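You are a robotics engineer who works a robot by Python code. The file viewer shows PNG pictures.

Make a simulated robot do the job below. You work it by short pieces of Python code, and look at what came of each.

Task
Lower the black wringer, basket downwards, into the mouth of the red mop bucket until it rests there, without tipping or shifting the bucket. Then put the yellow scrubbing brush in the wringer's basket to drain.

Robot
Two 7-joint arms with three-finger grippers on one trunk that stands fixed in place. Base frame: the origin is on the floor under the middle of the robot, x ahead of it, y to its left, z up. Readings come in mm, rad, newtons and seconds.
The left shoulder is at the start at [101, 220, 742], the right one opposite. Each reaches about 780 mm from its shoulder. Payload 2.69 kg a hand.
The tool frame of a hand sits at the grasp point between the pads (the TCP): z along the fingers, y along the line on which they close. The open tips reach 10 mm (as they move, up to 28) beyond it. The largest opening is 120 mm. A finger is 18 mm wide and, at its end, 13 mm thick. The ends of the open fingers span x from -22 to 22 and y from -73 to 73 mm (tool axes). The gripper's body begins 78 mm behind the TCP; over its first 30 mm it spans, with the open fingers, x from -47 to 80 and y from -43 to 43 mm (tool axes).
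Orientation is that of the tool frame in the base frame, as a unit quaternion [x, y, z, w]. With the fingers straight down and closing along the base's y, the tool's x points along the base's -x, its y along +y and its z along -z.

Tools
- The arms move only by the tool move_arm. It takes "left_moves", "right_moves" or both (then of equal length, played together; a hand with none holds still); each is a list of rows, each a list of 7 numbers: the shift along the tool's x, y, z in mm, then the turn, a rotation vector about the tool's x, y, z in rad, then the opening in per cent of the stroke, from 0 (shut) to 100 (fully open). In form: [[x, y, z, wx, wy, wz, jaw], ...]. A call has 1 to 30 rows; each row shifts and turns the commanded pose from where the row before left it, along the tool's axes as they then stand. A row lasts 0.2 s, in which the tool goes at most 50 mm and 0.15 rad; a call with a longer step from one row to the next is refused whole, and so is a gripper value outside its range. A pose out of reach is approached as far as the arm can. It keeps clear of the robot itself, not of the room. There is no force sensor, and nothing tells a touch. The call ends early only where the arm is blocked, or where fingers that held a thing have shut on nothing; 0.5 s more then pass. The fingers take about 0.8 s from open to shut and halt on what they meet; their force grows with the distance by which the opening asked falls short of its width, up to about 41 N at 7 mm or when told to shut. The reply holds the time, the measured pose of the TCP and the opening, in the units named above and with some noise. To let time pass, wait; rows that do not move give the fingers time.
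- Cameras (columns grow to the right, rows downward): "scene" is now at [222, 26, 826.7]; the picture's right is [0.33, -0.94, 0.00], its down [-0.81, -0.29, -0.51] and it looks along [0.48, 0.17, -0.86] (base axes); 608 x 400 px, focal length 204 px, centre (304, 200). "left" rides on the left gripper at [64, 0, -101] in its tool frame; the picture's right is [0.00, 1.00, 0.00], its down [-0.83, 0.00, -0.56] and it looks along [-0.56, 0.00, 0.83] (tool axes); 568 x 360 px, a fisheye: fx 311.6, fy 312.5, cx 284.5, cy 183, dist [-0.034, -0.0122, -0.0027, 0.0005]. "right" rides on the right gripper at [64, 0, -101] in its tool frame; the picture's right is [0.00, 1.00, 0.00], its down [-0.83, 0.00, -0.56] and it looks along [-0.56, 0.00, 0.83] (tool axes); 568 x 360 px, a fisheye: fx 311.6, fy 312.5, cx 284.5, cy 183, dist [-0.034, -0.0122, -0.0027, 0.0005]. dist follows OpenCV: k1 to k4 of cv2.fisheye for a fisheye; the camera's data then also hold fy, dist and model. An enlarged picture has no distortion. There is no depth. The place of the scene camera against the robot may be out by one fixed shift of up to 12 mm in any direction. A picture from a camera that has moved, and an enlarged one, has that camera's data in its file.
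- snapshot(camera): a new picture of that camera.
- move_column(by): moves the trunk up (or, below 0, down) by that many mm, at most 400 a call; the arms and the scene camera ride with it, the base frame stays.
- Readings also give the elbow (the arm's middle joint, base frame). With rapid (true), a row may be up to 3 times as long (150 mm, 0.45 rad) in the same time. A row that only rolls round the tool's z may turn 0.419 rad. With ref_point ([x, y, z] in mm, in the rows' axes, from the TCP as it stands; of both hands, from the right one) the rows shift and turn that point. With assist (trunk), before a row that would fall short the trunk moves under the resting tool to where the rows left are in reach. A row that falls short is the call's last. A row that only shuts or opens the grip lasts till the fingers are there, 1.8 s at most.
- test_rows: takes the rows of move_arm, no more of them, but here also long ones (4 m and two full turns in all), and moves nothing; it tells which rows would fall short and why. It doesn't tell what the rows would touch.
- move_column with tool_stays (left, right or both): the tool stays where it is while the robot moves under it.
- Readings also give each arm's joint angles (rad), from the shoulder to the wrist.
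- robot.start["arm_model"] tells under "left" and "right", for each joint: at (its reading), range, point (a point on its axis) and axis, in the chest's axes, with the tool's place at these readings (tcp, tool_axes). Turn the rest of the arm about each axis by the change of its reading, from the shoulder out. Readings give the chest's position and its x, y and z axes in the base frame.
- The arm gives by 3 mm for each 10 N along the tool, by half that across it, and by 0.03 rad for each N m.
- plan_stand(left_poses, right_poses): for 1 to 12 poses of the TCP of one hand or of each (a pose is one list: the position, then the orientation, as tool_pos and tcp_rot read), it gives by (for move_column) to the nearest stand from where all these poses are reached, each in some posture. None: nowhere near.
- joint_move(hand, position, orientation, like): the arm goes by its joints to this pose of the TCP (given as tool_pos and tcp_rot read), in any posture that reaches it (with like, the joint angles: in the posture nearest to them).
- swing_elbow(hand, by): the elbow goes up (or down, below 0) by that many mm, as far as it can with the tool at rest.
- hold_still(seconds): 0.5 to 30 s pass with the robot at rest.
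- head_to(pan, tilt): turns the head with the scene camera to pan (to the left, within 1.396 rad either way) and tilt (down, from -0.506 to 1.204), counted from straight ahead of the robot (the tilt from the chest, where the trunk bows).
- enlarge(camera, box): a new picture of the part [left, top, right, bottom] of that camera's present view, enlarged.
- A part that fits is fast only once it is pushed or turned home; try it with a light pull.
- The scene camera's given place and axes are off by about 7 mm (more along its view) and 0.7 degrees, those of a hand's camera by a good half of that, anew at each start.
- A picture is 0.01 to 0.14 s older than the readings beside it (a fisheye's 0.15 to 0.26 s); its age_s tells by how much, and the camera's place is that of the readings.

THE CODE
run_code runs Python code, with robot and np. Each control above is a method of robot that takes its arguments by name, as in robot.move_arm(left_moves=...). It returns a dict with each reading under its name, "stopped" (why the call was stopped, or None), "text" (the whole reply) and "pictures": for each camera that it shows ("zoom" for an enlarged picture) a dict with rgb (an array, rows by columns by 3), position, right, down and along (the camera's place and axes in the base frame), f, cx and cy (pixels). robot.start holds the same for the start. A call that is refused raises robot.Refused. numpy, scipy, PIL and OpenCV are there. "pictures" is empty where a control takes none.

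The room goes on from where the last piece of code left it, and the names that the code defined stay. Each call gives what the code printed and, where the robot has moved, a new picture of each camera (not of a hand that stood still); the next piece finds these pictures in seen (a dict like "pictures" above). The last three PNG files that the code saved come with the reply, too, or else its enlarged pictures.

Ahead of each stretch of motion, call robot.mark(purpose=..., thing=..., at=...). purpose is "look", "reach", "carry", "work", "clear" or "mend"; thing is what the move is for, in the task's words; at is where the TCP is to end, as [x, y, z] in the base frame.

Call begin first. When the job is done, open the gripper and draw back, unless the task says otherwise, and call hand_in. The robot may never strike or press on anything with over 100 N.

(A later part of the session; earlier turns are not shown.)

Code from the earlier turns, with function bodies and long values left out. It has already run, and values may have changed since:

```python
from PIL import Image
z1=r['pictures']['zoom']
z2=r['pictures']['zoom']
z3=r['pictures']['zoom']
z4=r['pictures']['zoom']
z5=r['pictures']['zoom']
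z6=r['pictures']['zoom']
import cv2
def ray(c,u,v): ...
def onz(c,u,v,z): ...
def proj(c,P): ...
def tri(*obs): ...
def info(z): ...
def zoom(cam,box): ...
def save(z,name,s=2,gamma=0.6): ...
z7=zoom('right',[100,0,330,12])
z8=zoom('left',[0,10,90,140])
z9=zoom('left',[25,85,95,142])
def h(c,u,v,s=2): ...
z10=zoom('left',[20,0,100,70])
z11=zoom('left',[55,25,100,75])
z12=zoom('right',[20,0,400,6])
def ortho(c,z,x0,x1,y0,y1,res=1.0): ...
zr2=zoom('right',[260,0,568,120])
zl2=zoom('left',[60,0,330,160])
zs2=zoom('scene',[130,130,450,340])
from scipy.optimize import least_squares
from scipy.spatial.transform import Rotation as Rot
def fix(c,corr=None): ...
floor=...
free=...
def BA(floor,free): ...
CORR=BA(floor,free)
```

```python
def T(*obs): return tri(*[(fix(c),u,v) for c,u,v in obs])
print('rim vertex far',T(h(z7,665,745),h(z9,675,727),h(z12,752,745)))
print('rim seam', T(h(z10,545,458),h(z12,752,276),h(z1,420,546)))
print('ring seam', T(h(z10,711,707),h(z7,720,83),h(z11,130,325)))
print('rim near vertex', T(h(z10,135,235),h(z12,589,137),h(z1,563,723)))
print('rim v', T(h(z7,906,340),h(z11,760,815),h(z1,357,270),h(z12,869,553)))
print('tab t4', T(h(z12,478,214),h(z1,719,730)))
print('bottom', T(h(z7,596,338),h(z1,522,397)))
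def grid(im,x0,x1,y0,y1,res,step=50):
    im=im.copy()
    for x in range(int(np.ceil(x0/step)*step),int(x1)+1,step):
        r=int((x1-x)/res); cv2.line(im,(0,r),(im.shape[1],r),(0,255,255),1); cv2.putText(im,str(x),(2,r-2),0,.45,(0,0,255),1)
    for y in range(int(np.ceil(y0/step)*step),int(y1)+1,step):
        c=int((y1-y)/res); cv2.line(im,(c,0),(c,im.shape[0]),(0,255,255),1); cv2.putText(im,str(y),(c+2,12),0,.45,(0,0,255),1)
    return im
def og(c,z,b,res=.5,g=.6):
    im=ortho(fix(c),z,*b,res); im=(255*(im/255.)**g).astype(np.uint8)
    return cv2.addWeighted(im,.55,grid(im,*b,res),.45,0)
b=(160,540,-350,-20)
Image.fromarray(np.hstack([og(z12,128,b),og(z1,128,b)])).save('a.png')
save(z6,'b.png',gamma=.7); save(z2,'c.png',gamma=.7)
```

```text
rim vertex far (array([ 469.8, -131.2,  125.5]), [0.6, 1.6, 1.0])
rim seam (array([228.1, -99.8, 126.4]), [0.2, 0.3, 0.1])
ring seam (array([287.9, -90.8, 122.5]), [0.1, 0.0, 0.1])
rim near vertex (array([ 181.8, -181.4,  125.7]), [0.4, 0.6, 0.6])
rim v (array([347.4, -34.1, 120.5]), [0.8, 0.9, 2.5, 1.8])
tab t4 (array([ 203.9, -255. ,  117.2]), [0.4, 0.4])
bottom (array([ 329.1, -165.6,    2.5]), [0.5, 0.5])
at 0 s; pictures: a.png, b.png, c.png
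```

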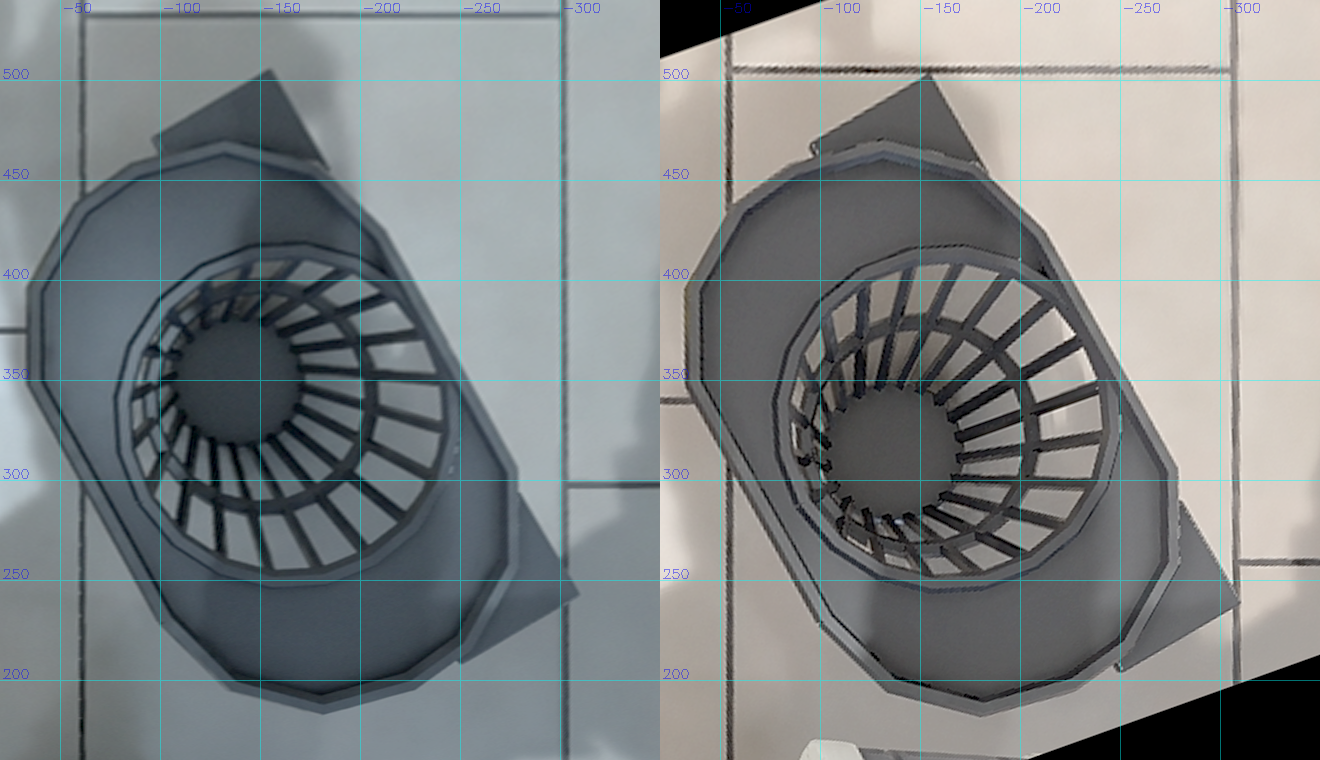

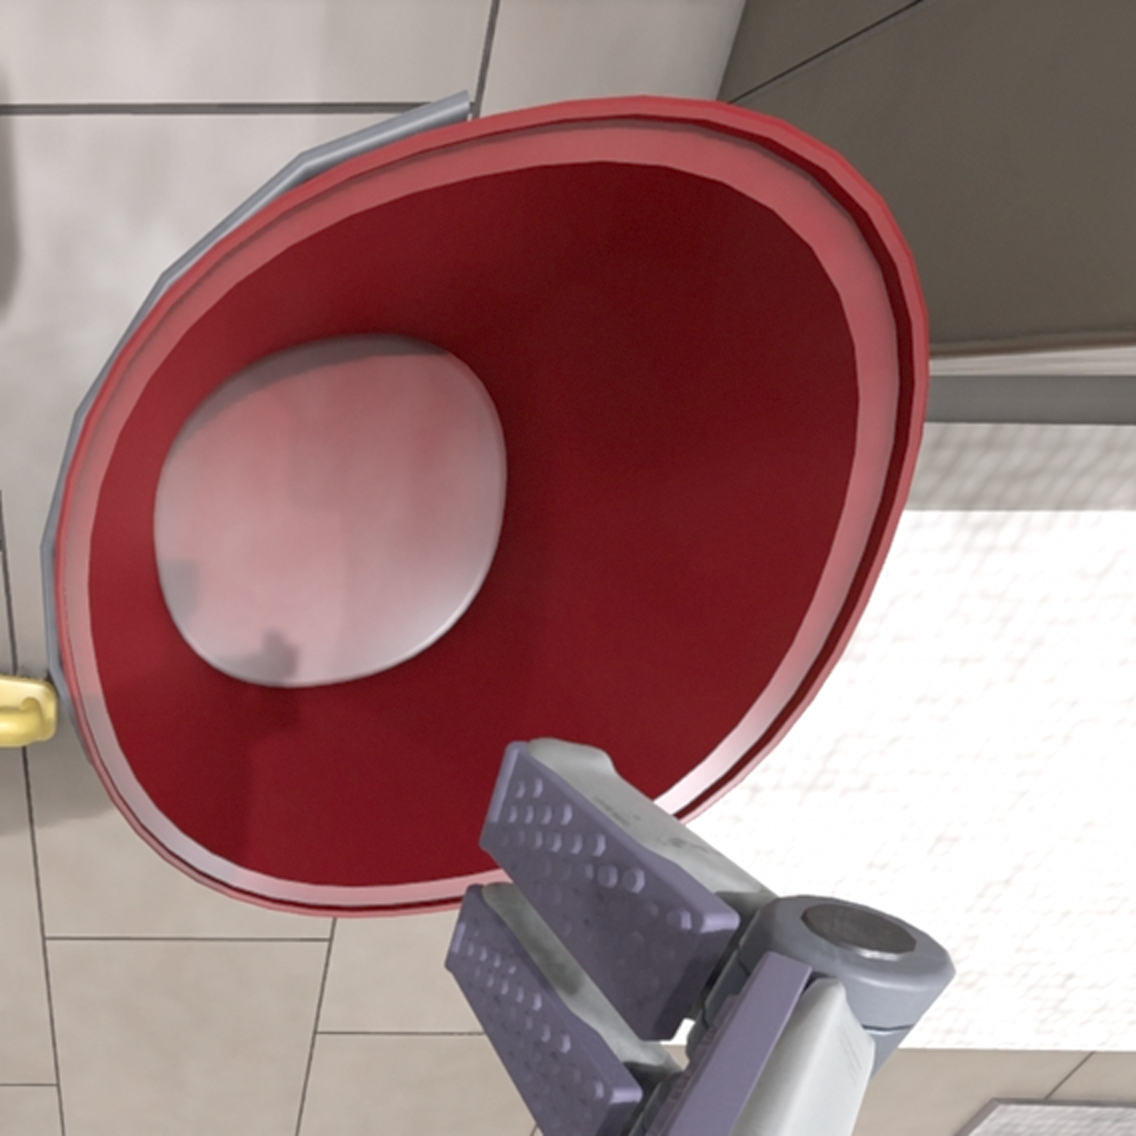

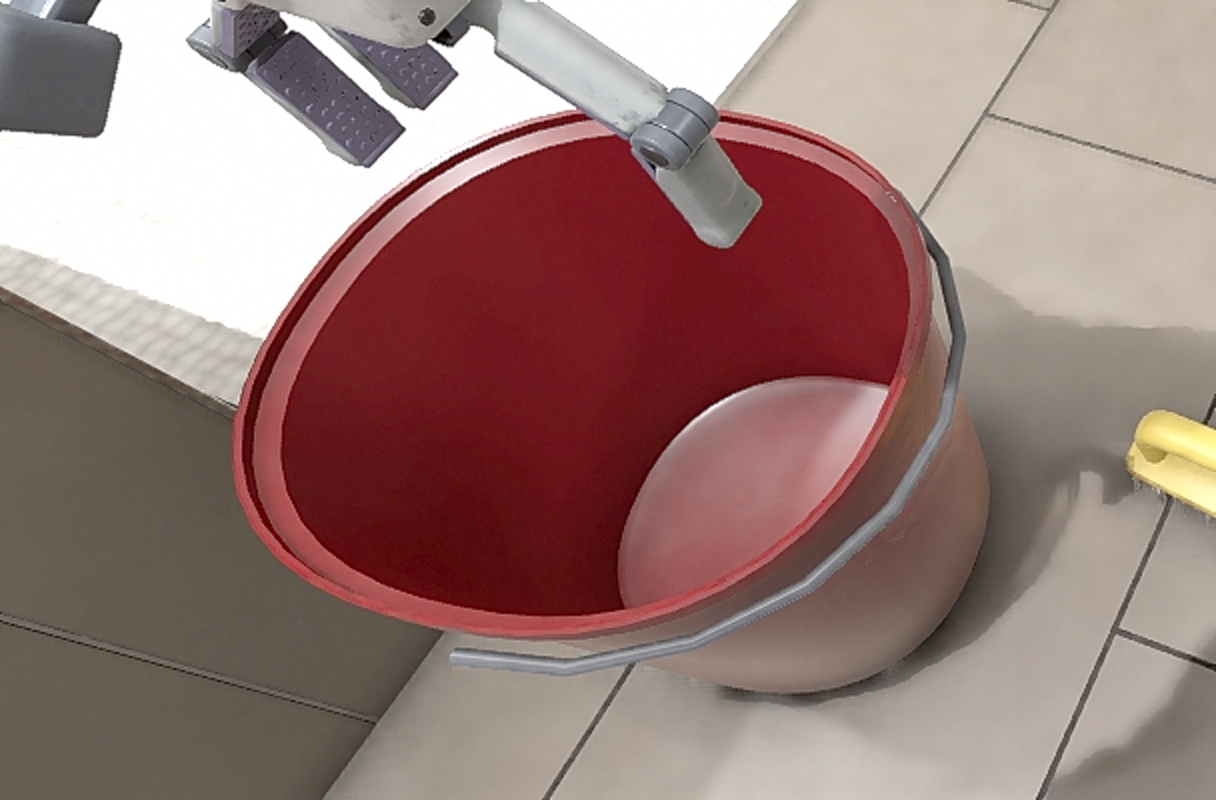

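```python
outL=[(468,119),(560,102),(640,96),(720,101),(780,119),(835,152),(880,197),(911,256),(928,325),(928,400),(915,480),(890,562),(850,645),(800,717),(750,773),(690,820),(440,912),(350,917),(280,912),(215,890),(160,857),(120,812),(90,760),(63,670),(54,590),(62,510),(90,420),(130,342),(190,268),(290,188),(380,147)]
outS=[(233,440),(243,385),(270,330),(330,252),(400,188),(480,140),(570,111),(740,112),(810,131),(870,168),(910,210),(932,270),(927,330),(900,400),(860,470),(800,535),(720,591),(640,625),(550,639),(460,632),(380,611),(300,572),(255,528),(237,490)]
outR=[(1136,112),(1040,165),(950,237),(850,325),(760,440),(690,560),(635,680),(612,780),(618,840),(660,880),(740,895),(850,880),(950,849),(1050,799),(1130,745)]
inL=[(600,161),(690,170),(775,212),(835,280),(857,380),(853,480),(820,600),(760,700),(690,775),(440,878),(330,886),(230,862),(150,803),(110,720),(90,600),(105,480),(160,360),(250,265),(380,203),(490,174)]
inS=[(281,440),(298,370),(360,270),(440,196),(530,152),(600,136),(750,145),(820,166),(880,215),(909,285),(600,612),(520,615),(420,598),(340,560),(293,505)]
def sup(p,P):
    cx,cy,a,b,th,n=p[:6]
    d=P[:,:2]-[cx,cy]; u=d@[np.cos(th),np.sin(th)]; v=d@[-np.sin(th),np.cos(th)]
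    r=np.hypot(u,v); k=(np.abs(u/a)**n+np.abs(v/b)**n)**(1/n)
    return r*(1-1/k)
def fitrim(sets,p0):
    def res(p):
        P=np.array([onz(fix(c),*h(c,u,v)[1:],p[6]) for c,L in sets for u,v in L]); return sup(p,P)
    s=least_squares(res,p0,loss='soft_l1'); print(s.x.round(3),np.degrees(s.x[4]),np.std(s.fun)); return s.x
pout=fitrim([(z6,outL),(z2,outS),(zr2,outR)],[350,440,180,150,-.7,2.2,280])
pin=fitrim([(z6,inL),(z2,inS)],[350,440,170,140,-.7,2.2,270])
b=(140,560,230,660)
Image.fromarray(np.hstack([og(z6,pout[6],b,.6),og(z2,pout[6],b,.6)])).save('a.png')
print('handle end',T(h(z6,467,104),h(z2,451,657)))
zz=zoom('left',[470,0,530,90]); zz['cam']='left'; save(zz,'b.png',gamma=.7); z13=zz
zz=zoom('scene',[108,200,160,255]); zz['cam']='scene'; save(zz,'c.png',gamma=.7); z14=zz
```

```text
[359.506 474.639 150.484 169.265 -12.405   2.271 284.179] -710.7813448215012 1.3897300006151174
[359.457 474.778 156.069 138.568  -1.411   2.284 272.517] -80.83089179300724 0.9412601962522825
handle end (array([202.3, 450.7, 259.5]), [0.8, 0.8])
at 0 s; pictures: a.png, b.png, c.png
```

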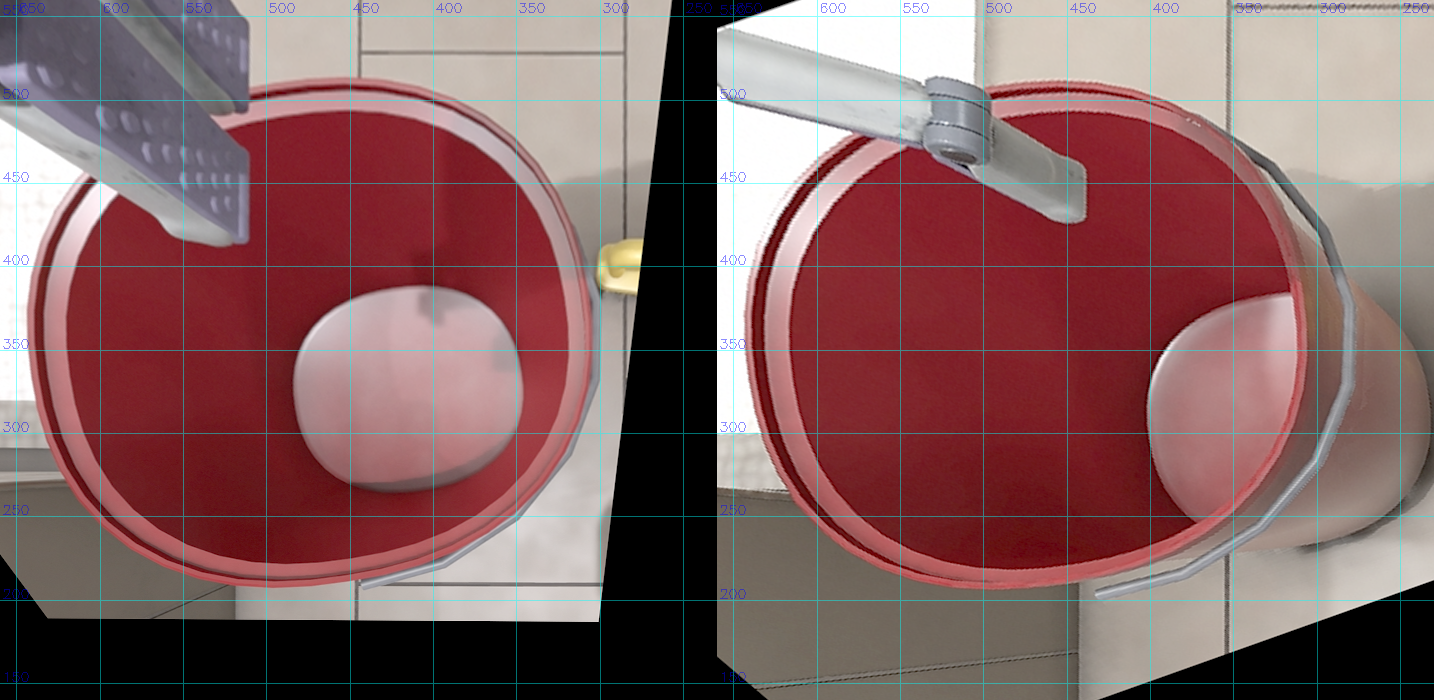

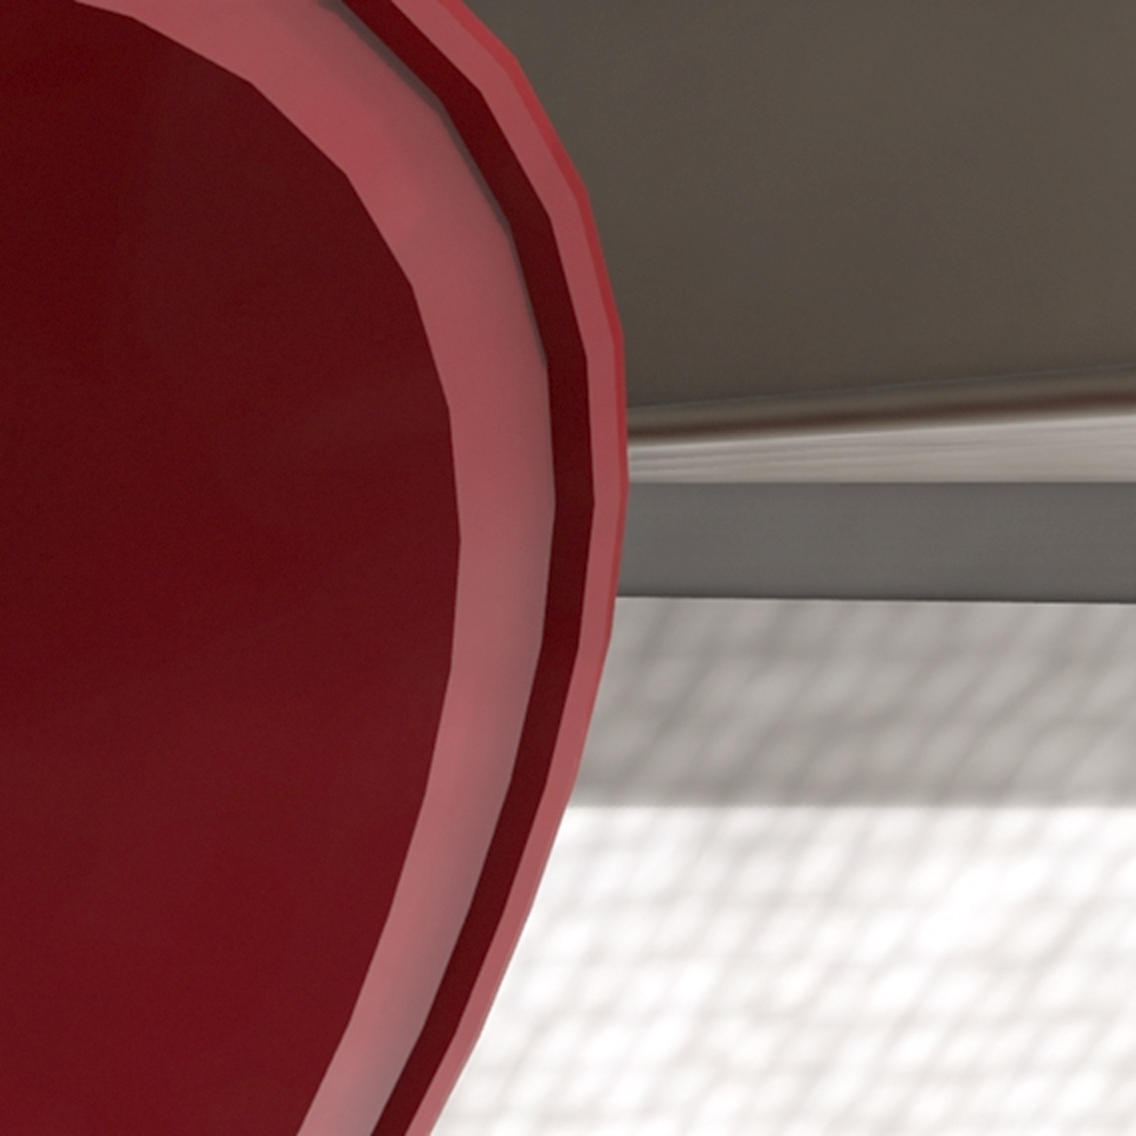

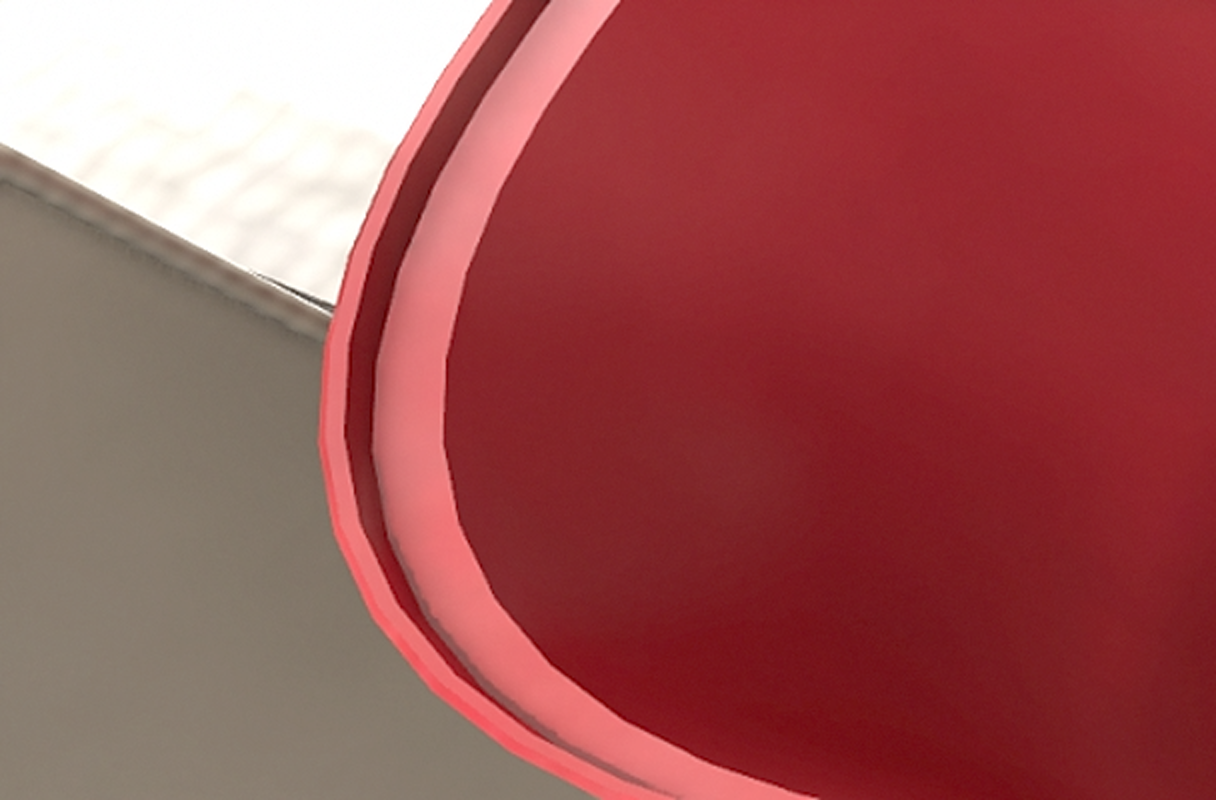

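```python
def zoom(cam,box):
    z=robot.enlarge(camera=cam,box=[int(round(b)) for b in box])['pictures']['zoom']; z['cam']=cam; return z
S0=robot.start['pictures']
def zoomat(c,P,half):
    u,v=proj(fix(c),P)[0]; H,W=c['rgb'].shape[:2]
    return zoom(c['cam'],[max(0,u-half),max(0,v-half),min(W,u+half),min(H,v+half)])
z15=zoomat(S0['left'],[485,-120,108],16); save(z15,'a.png')
z16=zoomat(S0['left'],[390,-40,115],22); save(z16,'b.png')
z17=zoom('scene',[0,150,200,400]); save(z17,'c.png',gamma=.8)
print(onz(fix(z6),360,50,0),onz(fix(z6),372,0,0))
```

```text
[137.95817861 671.02990522   0.        ] [100.23326718 667.77077683   0.        ]
at 0 s; pictures: a.png, b.png, c.png
```

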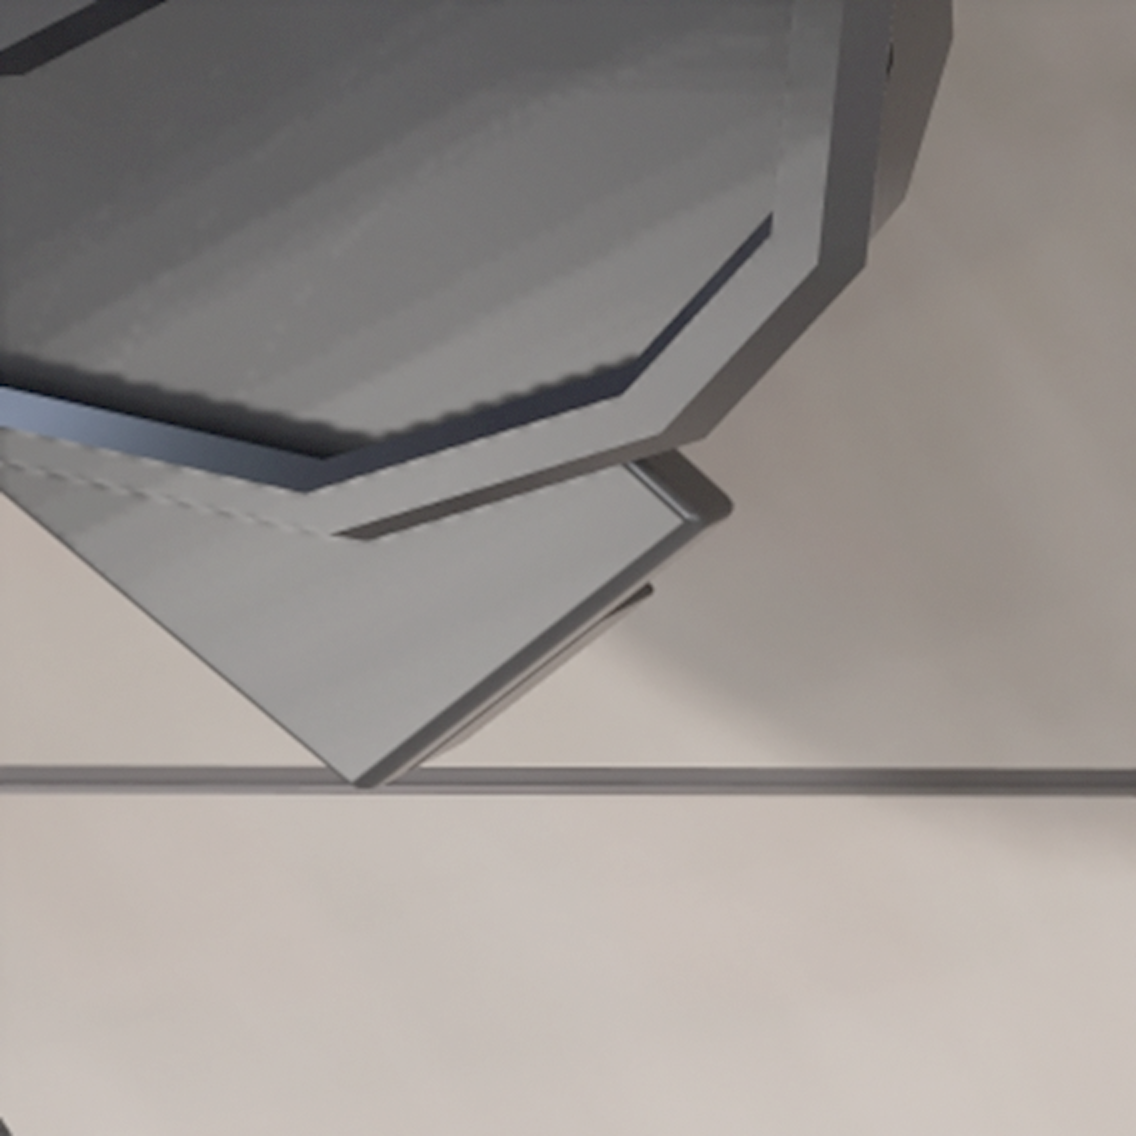

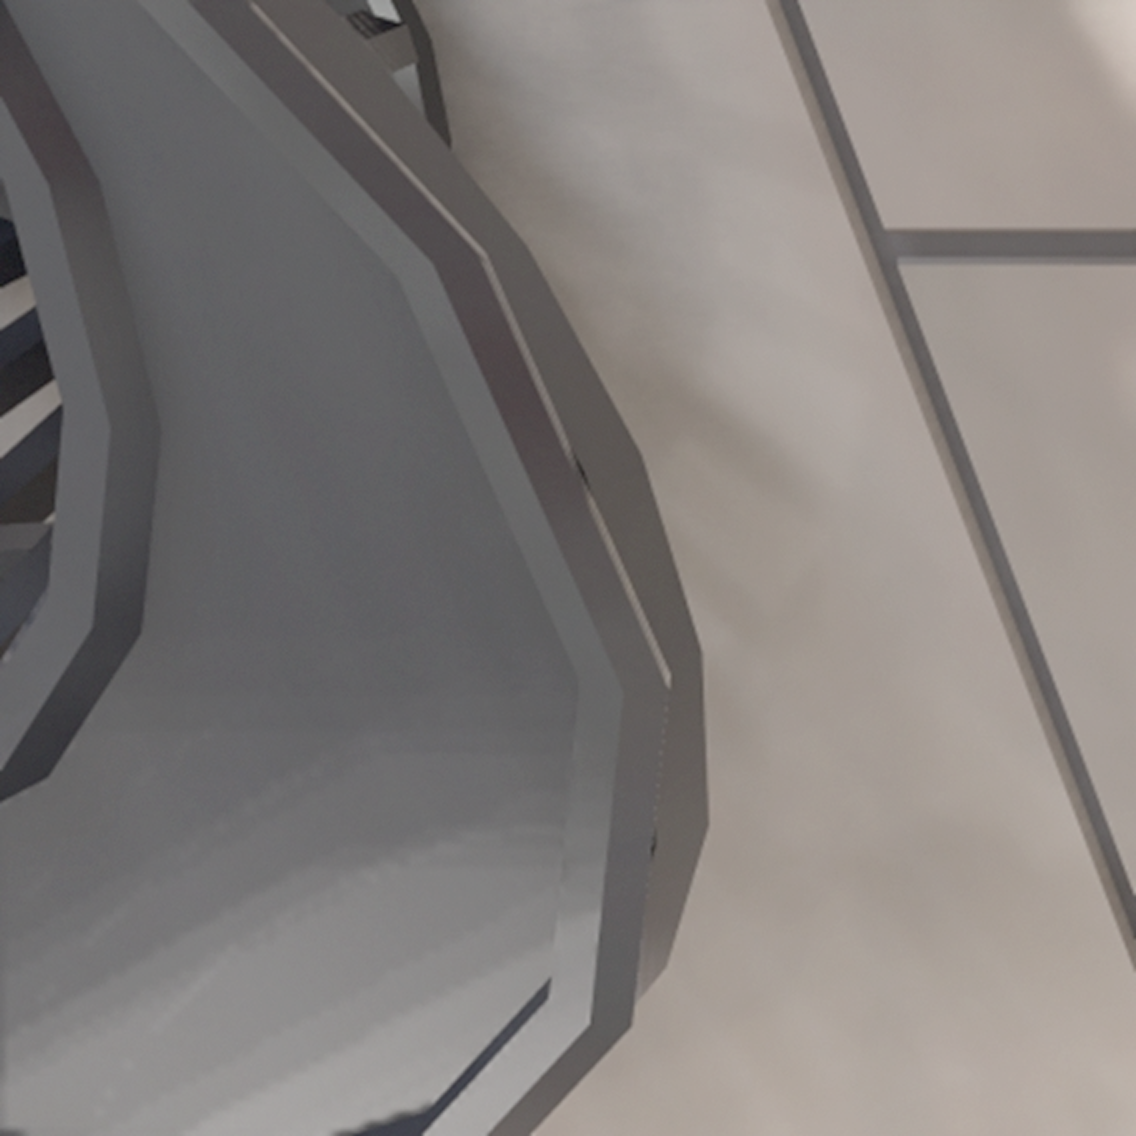

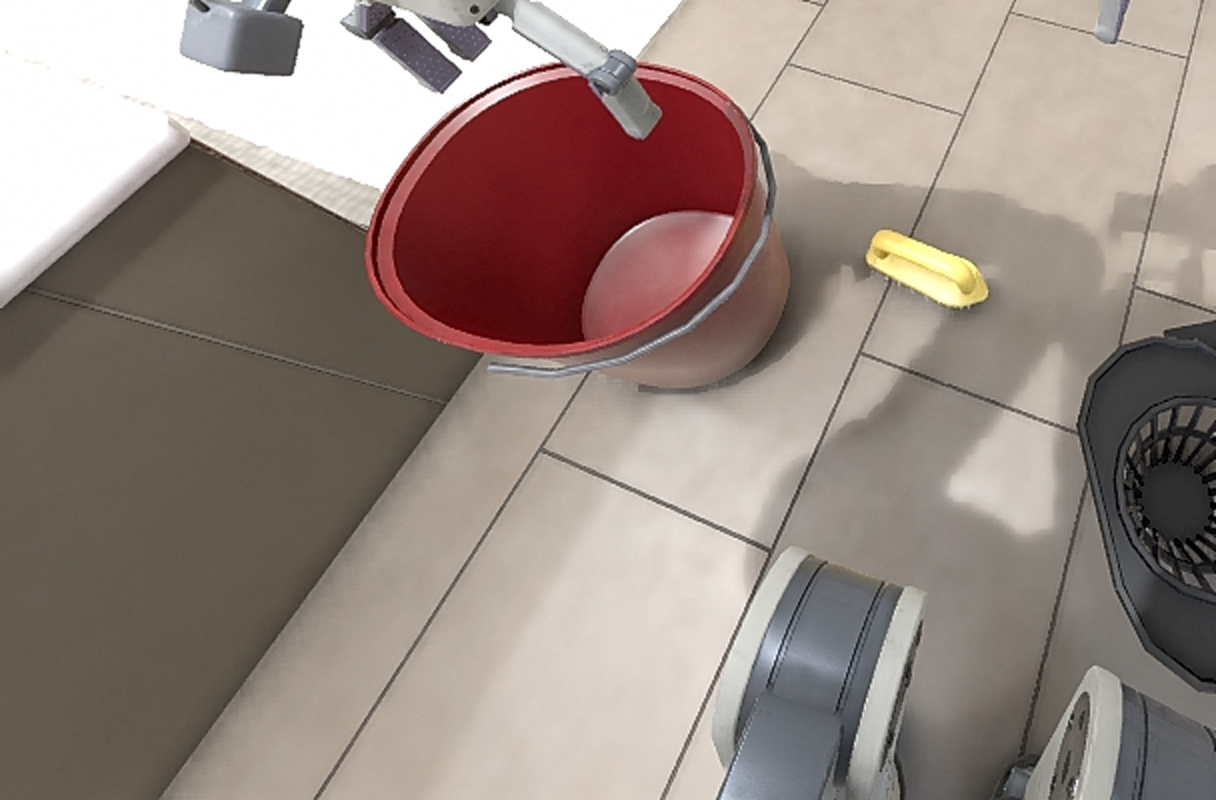

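```python
def onpl(c,u,v,p0,n):
    o,d=ray(fix(c),u,v); n=np.array(n,float); return o+d*((np.array(p0)-o)@n)/(d@n)
print('tub floor',[onpl(*h(z17,u,v),[0,0,0],[0,0,1]).round() for u,v in [(447,403),(162,798)]])
print('tub top',[onpl(*h(z17,u,v),[0,668,0],[0,1,0]).round() for u,v in [(190,140),(0,306),(365,230),(168,118),(0,270)]])
C0=np.array([329.5,-165,0]); a=np.radians(30.2); U0=np.array([np.cos(a),np.sin(a),0]); N0=np.array([np.sin(a),-np.cos(a),0])
def W(P): P=np.array(P)-C0; return np.array([P@U0,P@N0,P[2]]).round(1)
for uu in (153,155.5,158,161):
    print(uu,[W(onpl(*h(z15,u,v),C0+U0*uu,U0)).tolist() for u,v in [(355,783),(690,520),(733,508),(652,590),(462,745)]])
print('back side',[W(onpl(*h(z16,u,v),C0-N0*104,N0)).tolist() for u,v in [(484,255),(527,246)]], W(onpl(*h(z16,430,262),C0-N0*101,N0)))
print('seams',W([228.1,-99.8,126.4]),W([287.9,-90.8,122.5]),W([347.4,-34.1,120.5]),W([181.8,-181.4,125.7]),W([469.8,-131.2,125.5]),W([508,-157.6,115]),W([239.1,-314,118]))
zb1=zoomat(S0['left'],[480,175,30],45); zb2=zoomat(S0['right'],[480,175,30],42)
Image.fromarray(np.hstack([zb1['rgb'],zb2['rgb']])).save('a.png')
z18=zoom('left',[0,0,260,20]); save(z18,'b.png',gamma=.8)
z19=zoom('scene',[200,300,420,400]); save(z19,'c.png',gamma=.8)
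```

```text
tub floor [array([143., 669.,   0.]), array([-224.,  667.,    0.])]
tub top [array([267., 668., 403.]), array([132., 668., 403.]), array([267., 668., 241.]), array([273., 668., 423.]), array([151., 668., 419.])]
153 [[153.0, 120.5, 82.5], [153.0, 47.4, 82.2], [153.0, 54.4, 68.3], [153.0, 86.9, 55.7], [153.0, 136.5, 51.1]]
155.5 [[155.5, 100.0, 101.1], [155.5, 29.4, 100.8], [155.5, 36.2, 87.3], [155.5, 67.5, 75.2], [155.5, 115.4, 70.7]]
158 [[158.0, 79.4, 119.7], [158.0, 11.5, 119.4], [158.0, 17.9, 106.4], [158.0, 48.2, 94.7], [158.0, 94.3, 90.4]]
161 [[161.0, 54.8, 141.9], [161.0, -10.1, 141.6], [161.0, -3.9, 129.3], [161.0, 24.9, 118.1], [161.0, 68.9, 114.0]]
back side [[82.6, -104.0, 121.7], [82.5, -104.0, 114.3]] [  81.1 -101.   126. ]
seams [ -54.8 -107.4  126.4] [  1.4 -85.1 122.5] [  81.3 -104.1  120.5] [-135.9  -60.1  125.7] [138.3  41.4 125.5] [158.   83.4 115. ] [-153.1   83.3  118. ]
at 0 s; pictures: a.png, b.png, c.png
```

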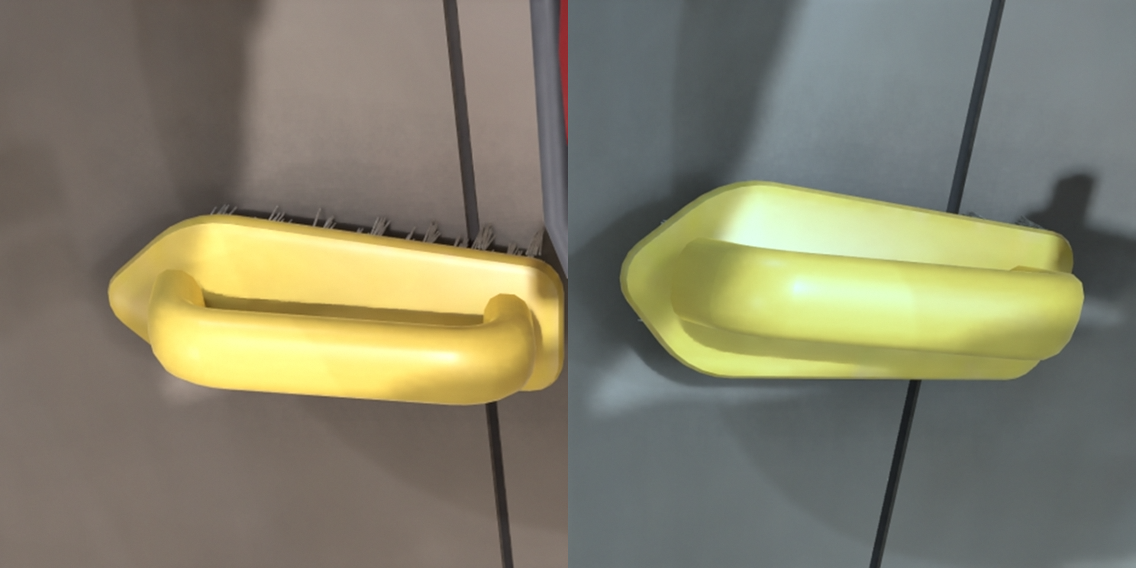

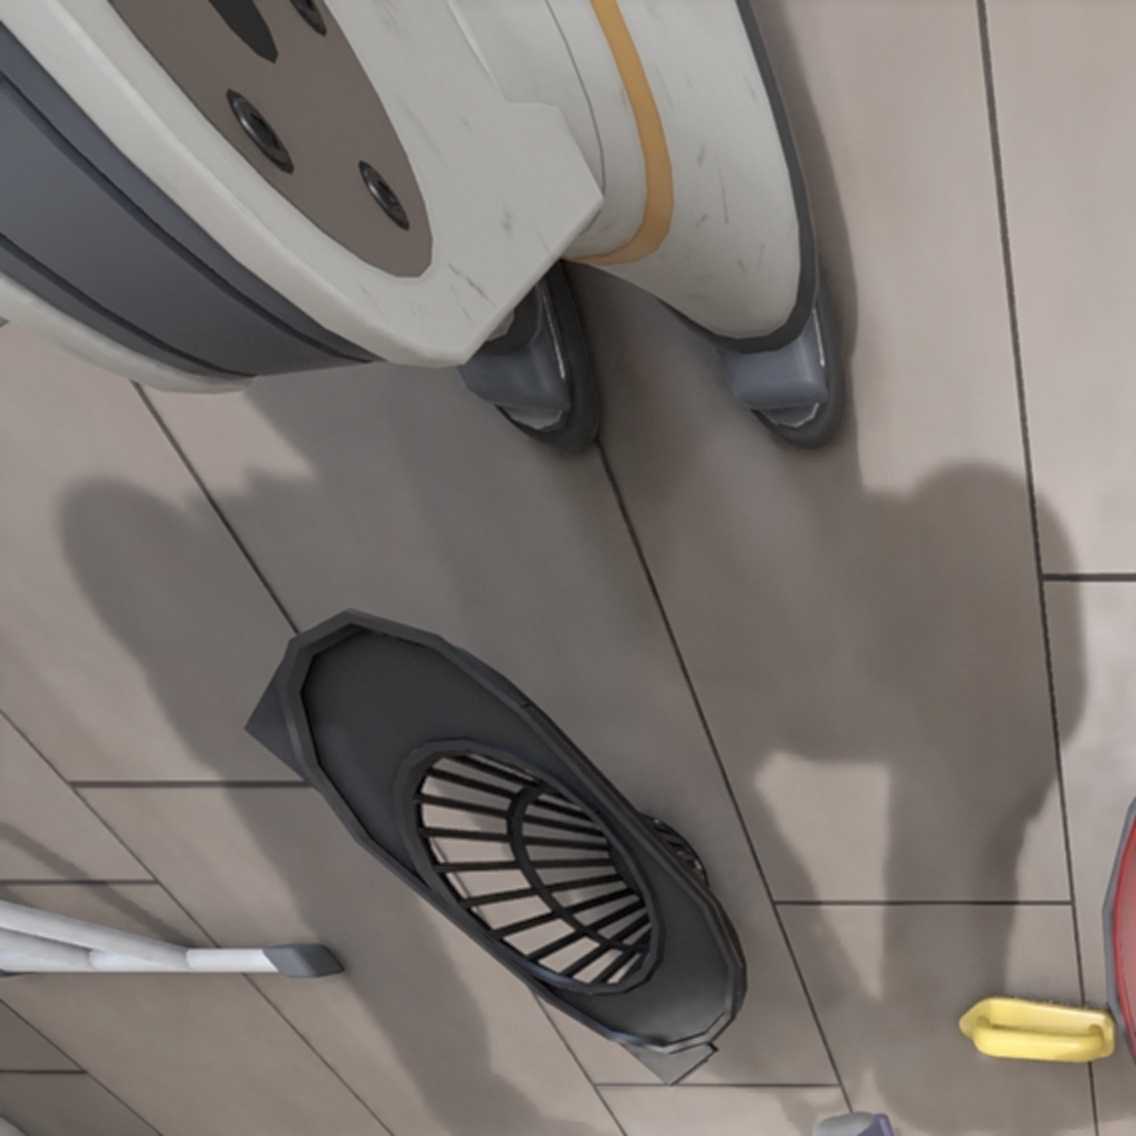

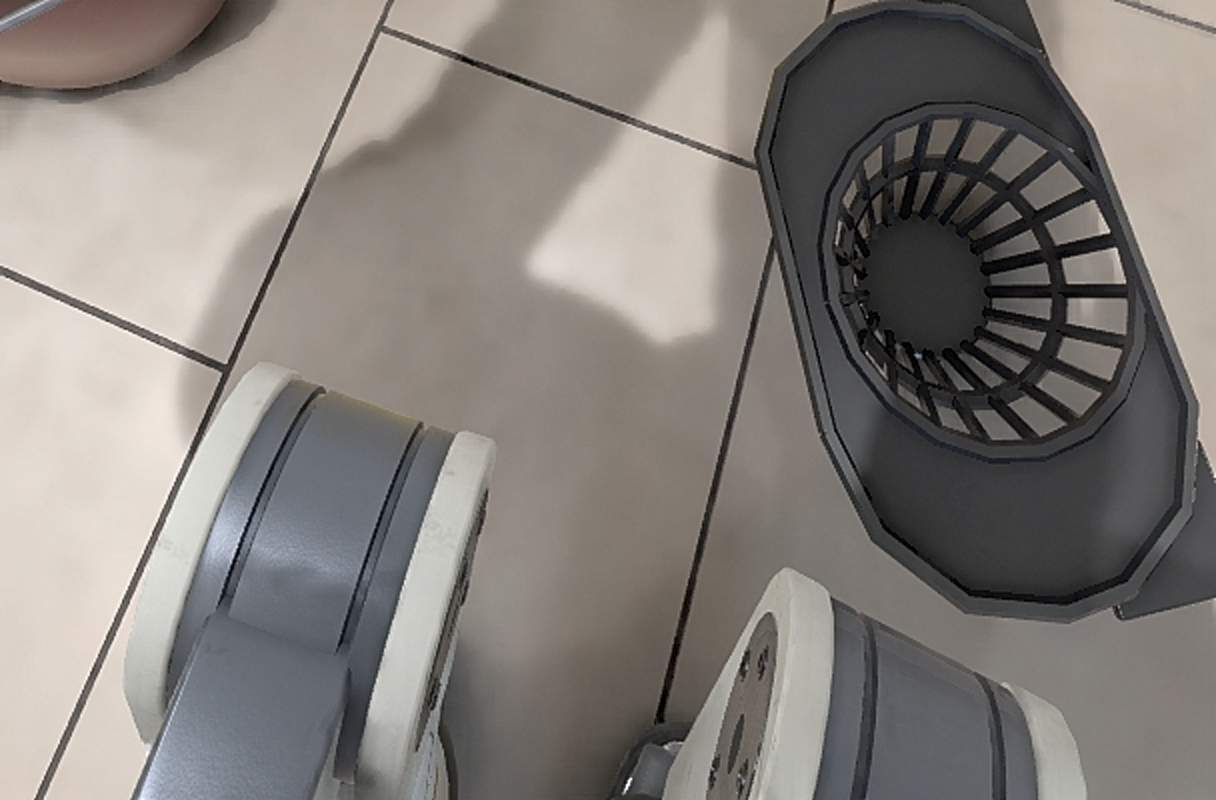

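```python
print('knee',T(h(z19,262,364),h(z18,466,362)),T(h(z19,262,364),h(z18,603,198)))
def ortho2(c,O,Uv,Nv,ur,nr,res=.3,g=.55,step=20):
    us=np.arange(ur[0],ur[1],res); ns=np.arange(nr[0],nr[1],res)
    Nn,Uu=np.meshgrid(ns,us,indexing='ij')
    P=np.array(O)+Uu.reshape(-1,1)*Uv+Nn.reshape(-1,1)*Nv
    uv=proj(fix(c),P).astype(np.float32)
    im=cv2.remap(c['rgb'],uv[:,0].reshape(Nn.shape),uv[:,1].reshape(Nn.shape),cv2.INTER_CUBIC)
    im=(255*(im/255.)**g).astype(np.uint8); g2=im.copy()
    for n in range(int(np.ceil(nr[0]/step)*step),int(nr[1])+1,step):
        r=int(round((n-nr[0])/res)); cv2.line(g2,(0,r),(im.shape[1],r),(0,255,255),1)
    for u in range(int(np.ceil(ur[0]/step)*step),int(ur[1])+1,step):
        r=int(round((u-ur[0])/res)); cv2.line(g2,(r,0),(r,im.shape[0]),(0,255,255),1)
    im=cv2.addWeighted(im,.75,g2,.25,0)
    for n in range(int(np.ceil(nr[0]/step)*step),int(nr[1])+1,step): cv2.putText(im,str(n),(2,int((n-nr[0])/res)-2),0,.4,(0,0,255),1)
    for u in range(int(np.ceil(ur[0]/step)*step),int(ur[1])+1,step): cv2.putText(im,str(u),(int((u-ur[0])/res)+2,12),0,.4,(0,0,255),1)
    return im
Image.fromarray(ortho2(z1,C0+[0,0,121],U0,N0,(-170,170),(-120,110))).save('a.png')
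Image.fromarray(ortho2(z12,C0+[0,0,121],U0,N0,(-170,170),(-120,110))).save('b.png')
print('tab side',[W(onpl(*h(z15,u,v),C0+N0*14,N0)).tolist() for u,v in [(690,520),(733,508)]])
Image.fromarray(np.hstack([ortho2(c,[480,175,30],np.array([1.,0,0]),np.array([0,-1.,0]),(-60,60),(-100,100),g=1) for c in (zb1,zb2,z3)])).save('c.png')
```

```text
knee (array([178.7, 133.7, 341.6]), [0.1, 0.1]) (array([153.5, 155.7, 297.7]), [24.2, 24.2])
tab side [[157.6, 14.0, 116.7], [158.5, 14.0, 110.5]]
at 0 s; pictures: a.png, b.png, c.png
```

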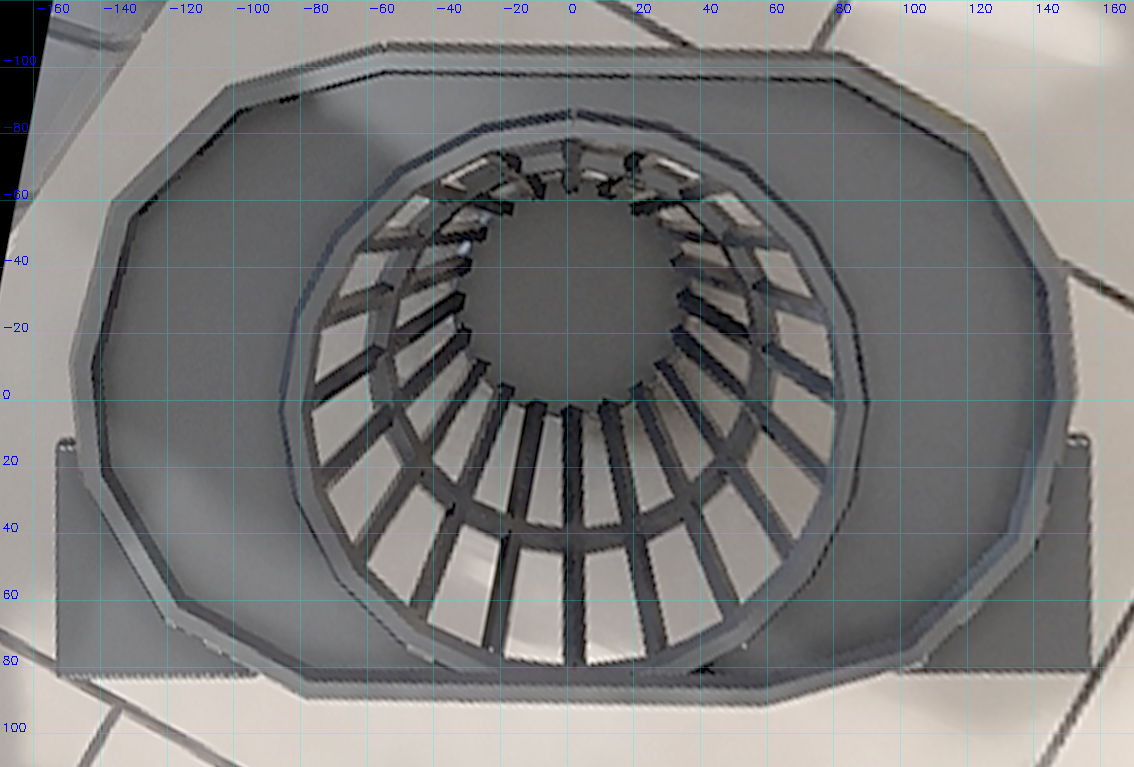

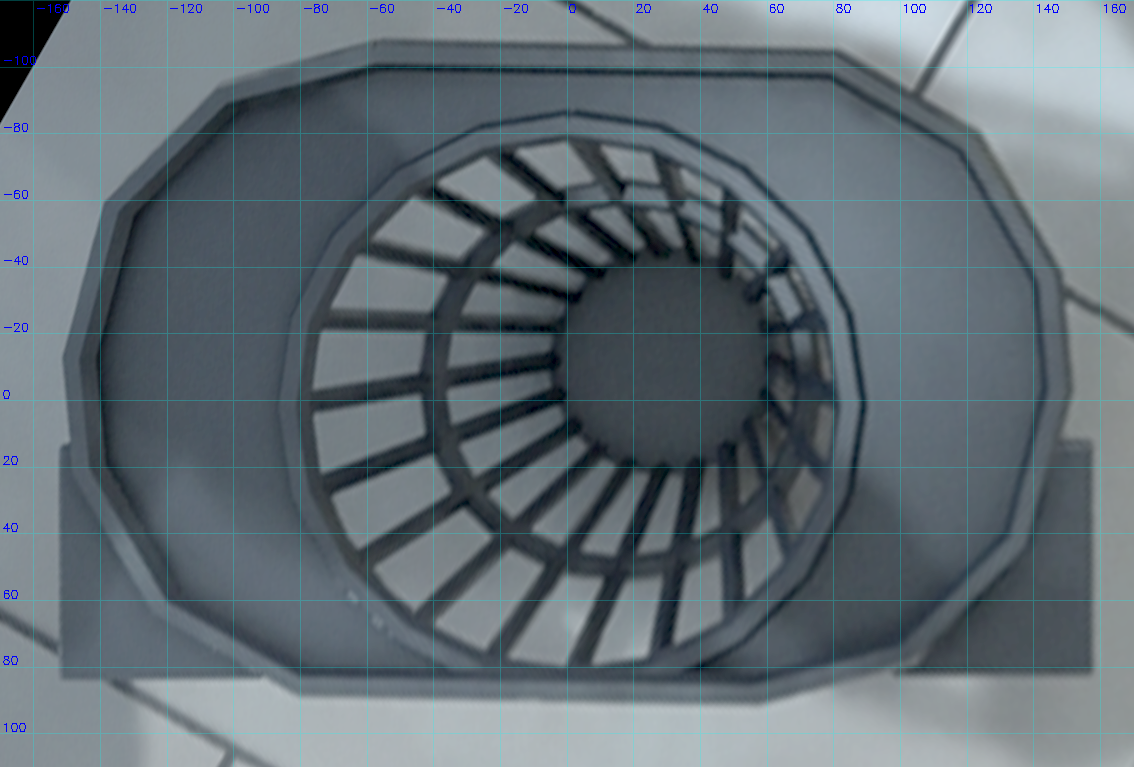

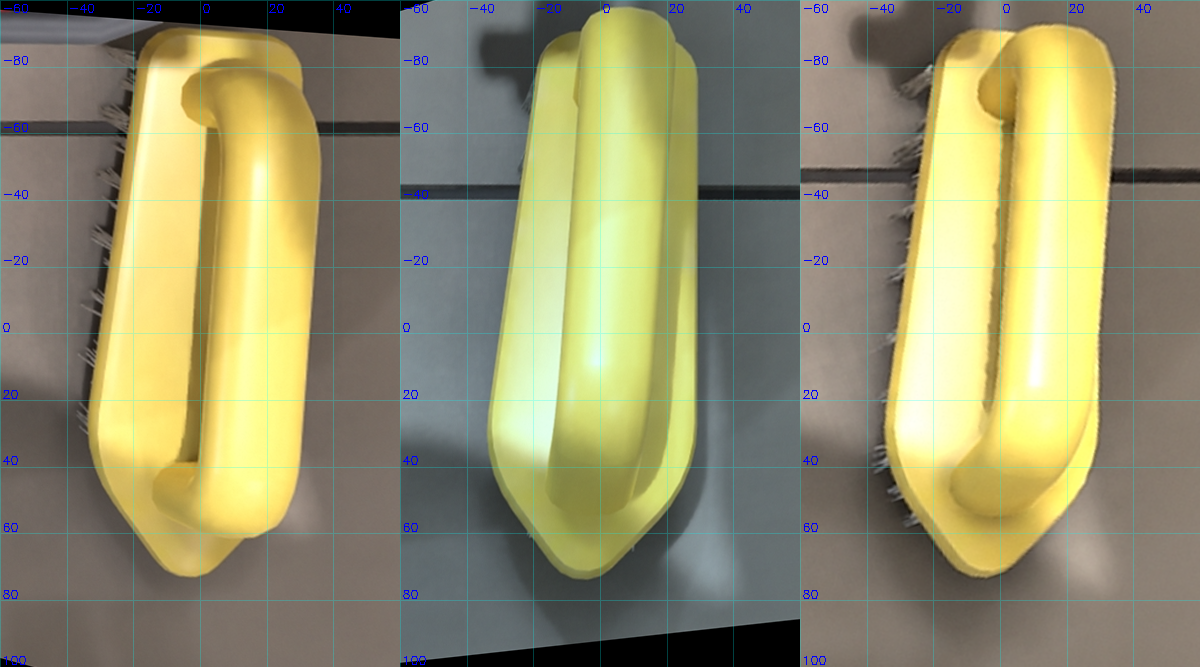

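```python
z20=zoom('scene',[20,165,90,225]); save(z20,'a.png',gamma=1.6)
z21=zoom('left',[540,0,568,130]); save(z21,'b.png',gamma=1.3); info(z21)
z22=zoom('scene',[335,20,480,190]); save(z22,'c.png',gamma=.9)
```

```text
{'position': array([289.6, 347.6, 611.8]), 'right': array([0.004 , 1.    , 0.0004]), 'down': array([ 0.8312, -0.0035,  0.556 ]), 'along': array([ 0.556 , -0.002 , -0.8311]), 'f': 298.0, 'cx': -71.1, 'cy': 638.7, 'age_s': 0.193, 'rgb': (568, 568, 3), 'cam': 'left'}
at 0 s; pictures: a.png, b.png, c.png
```

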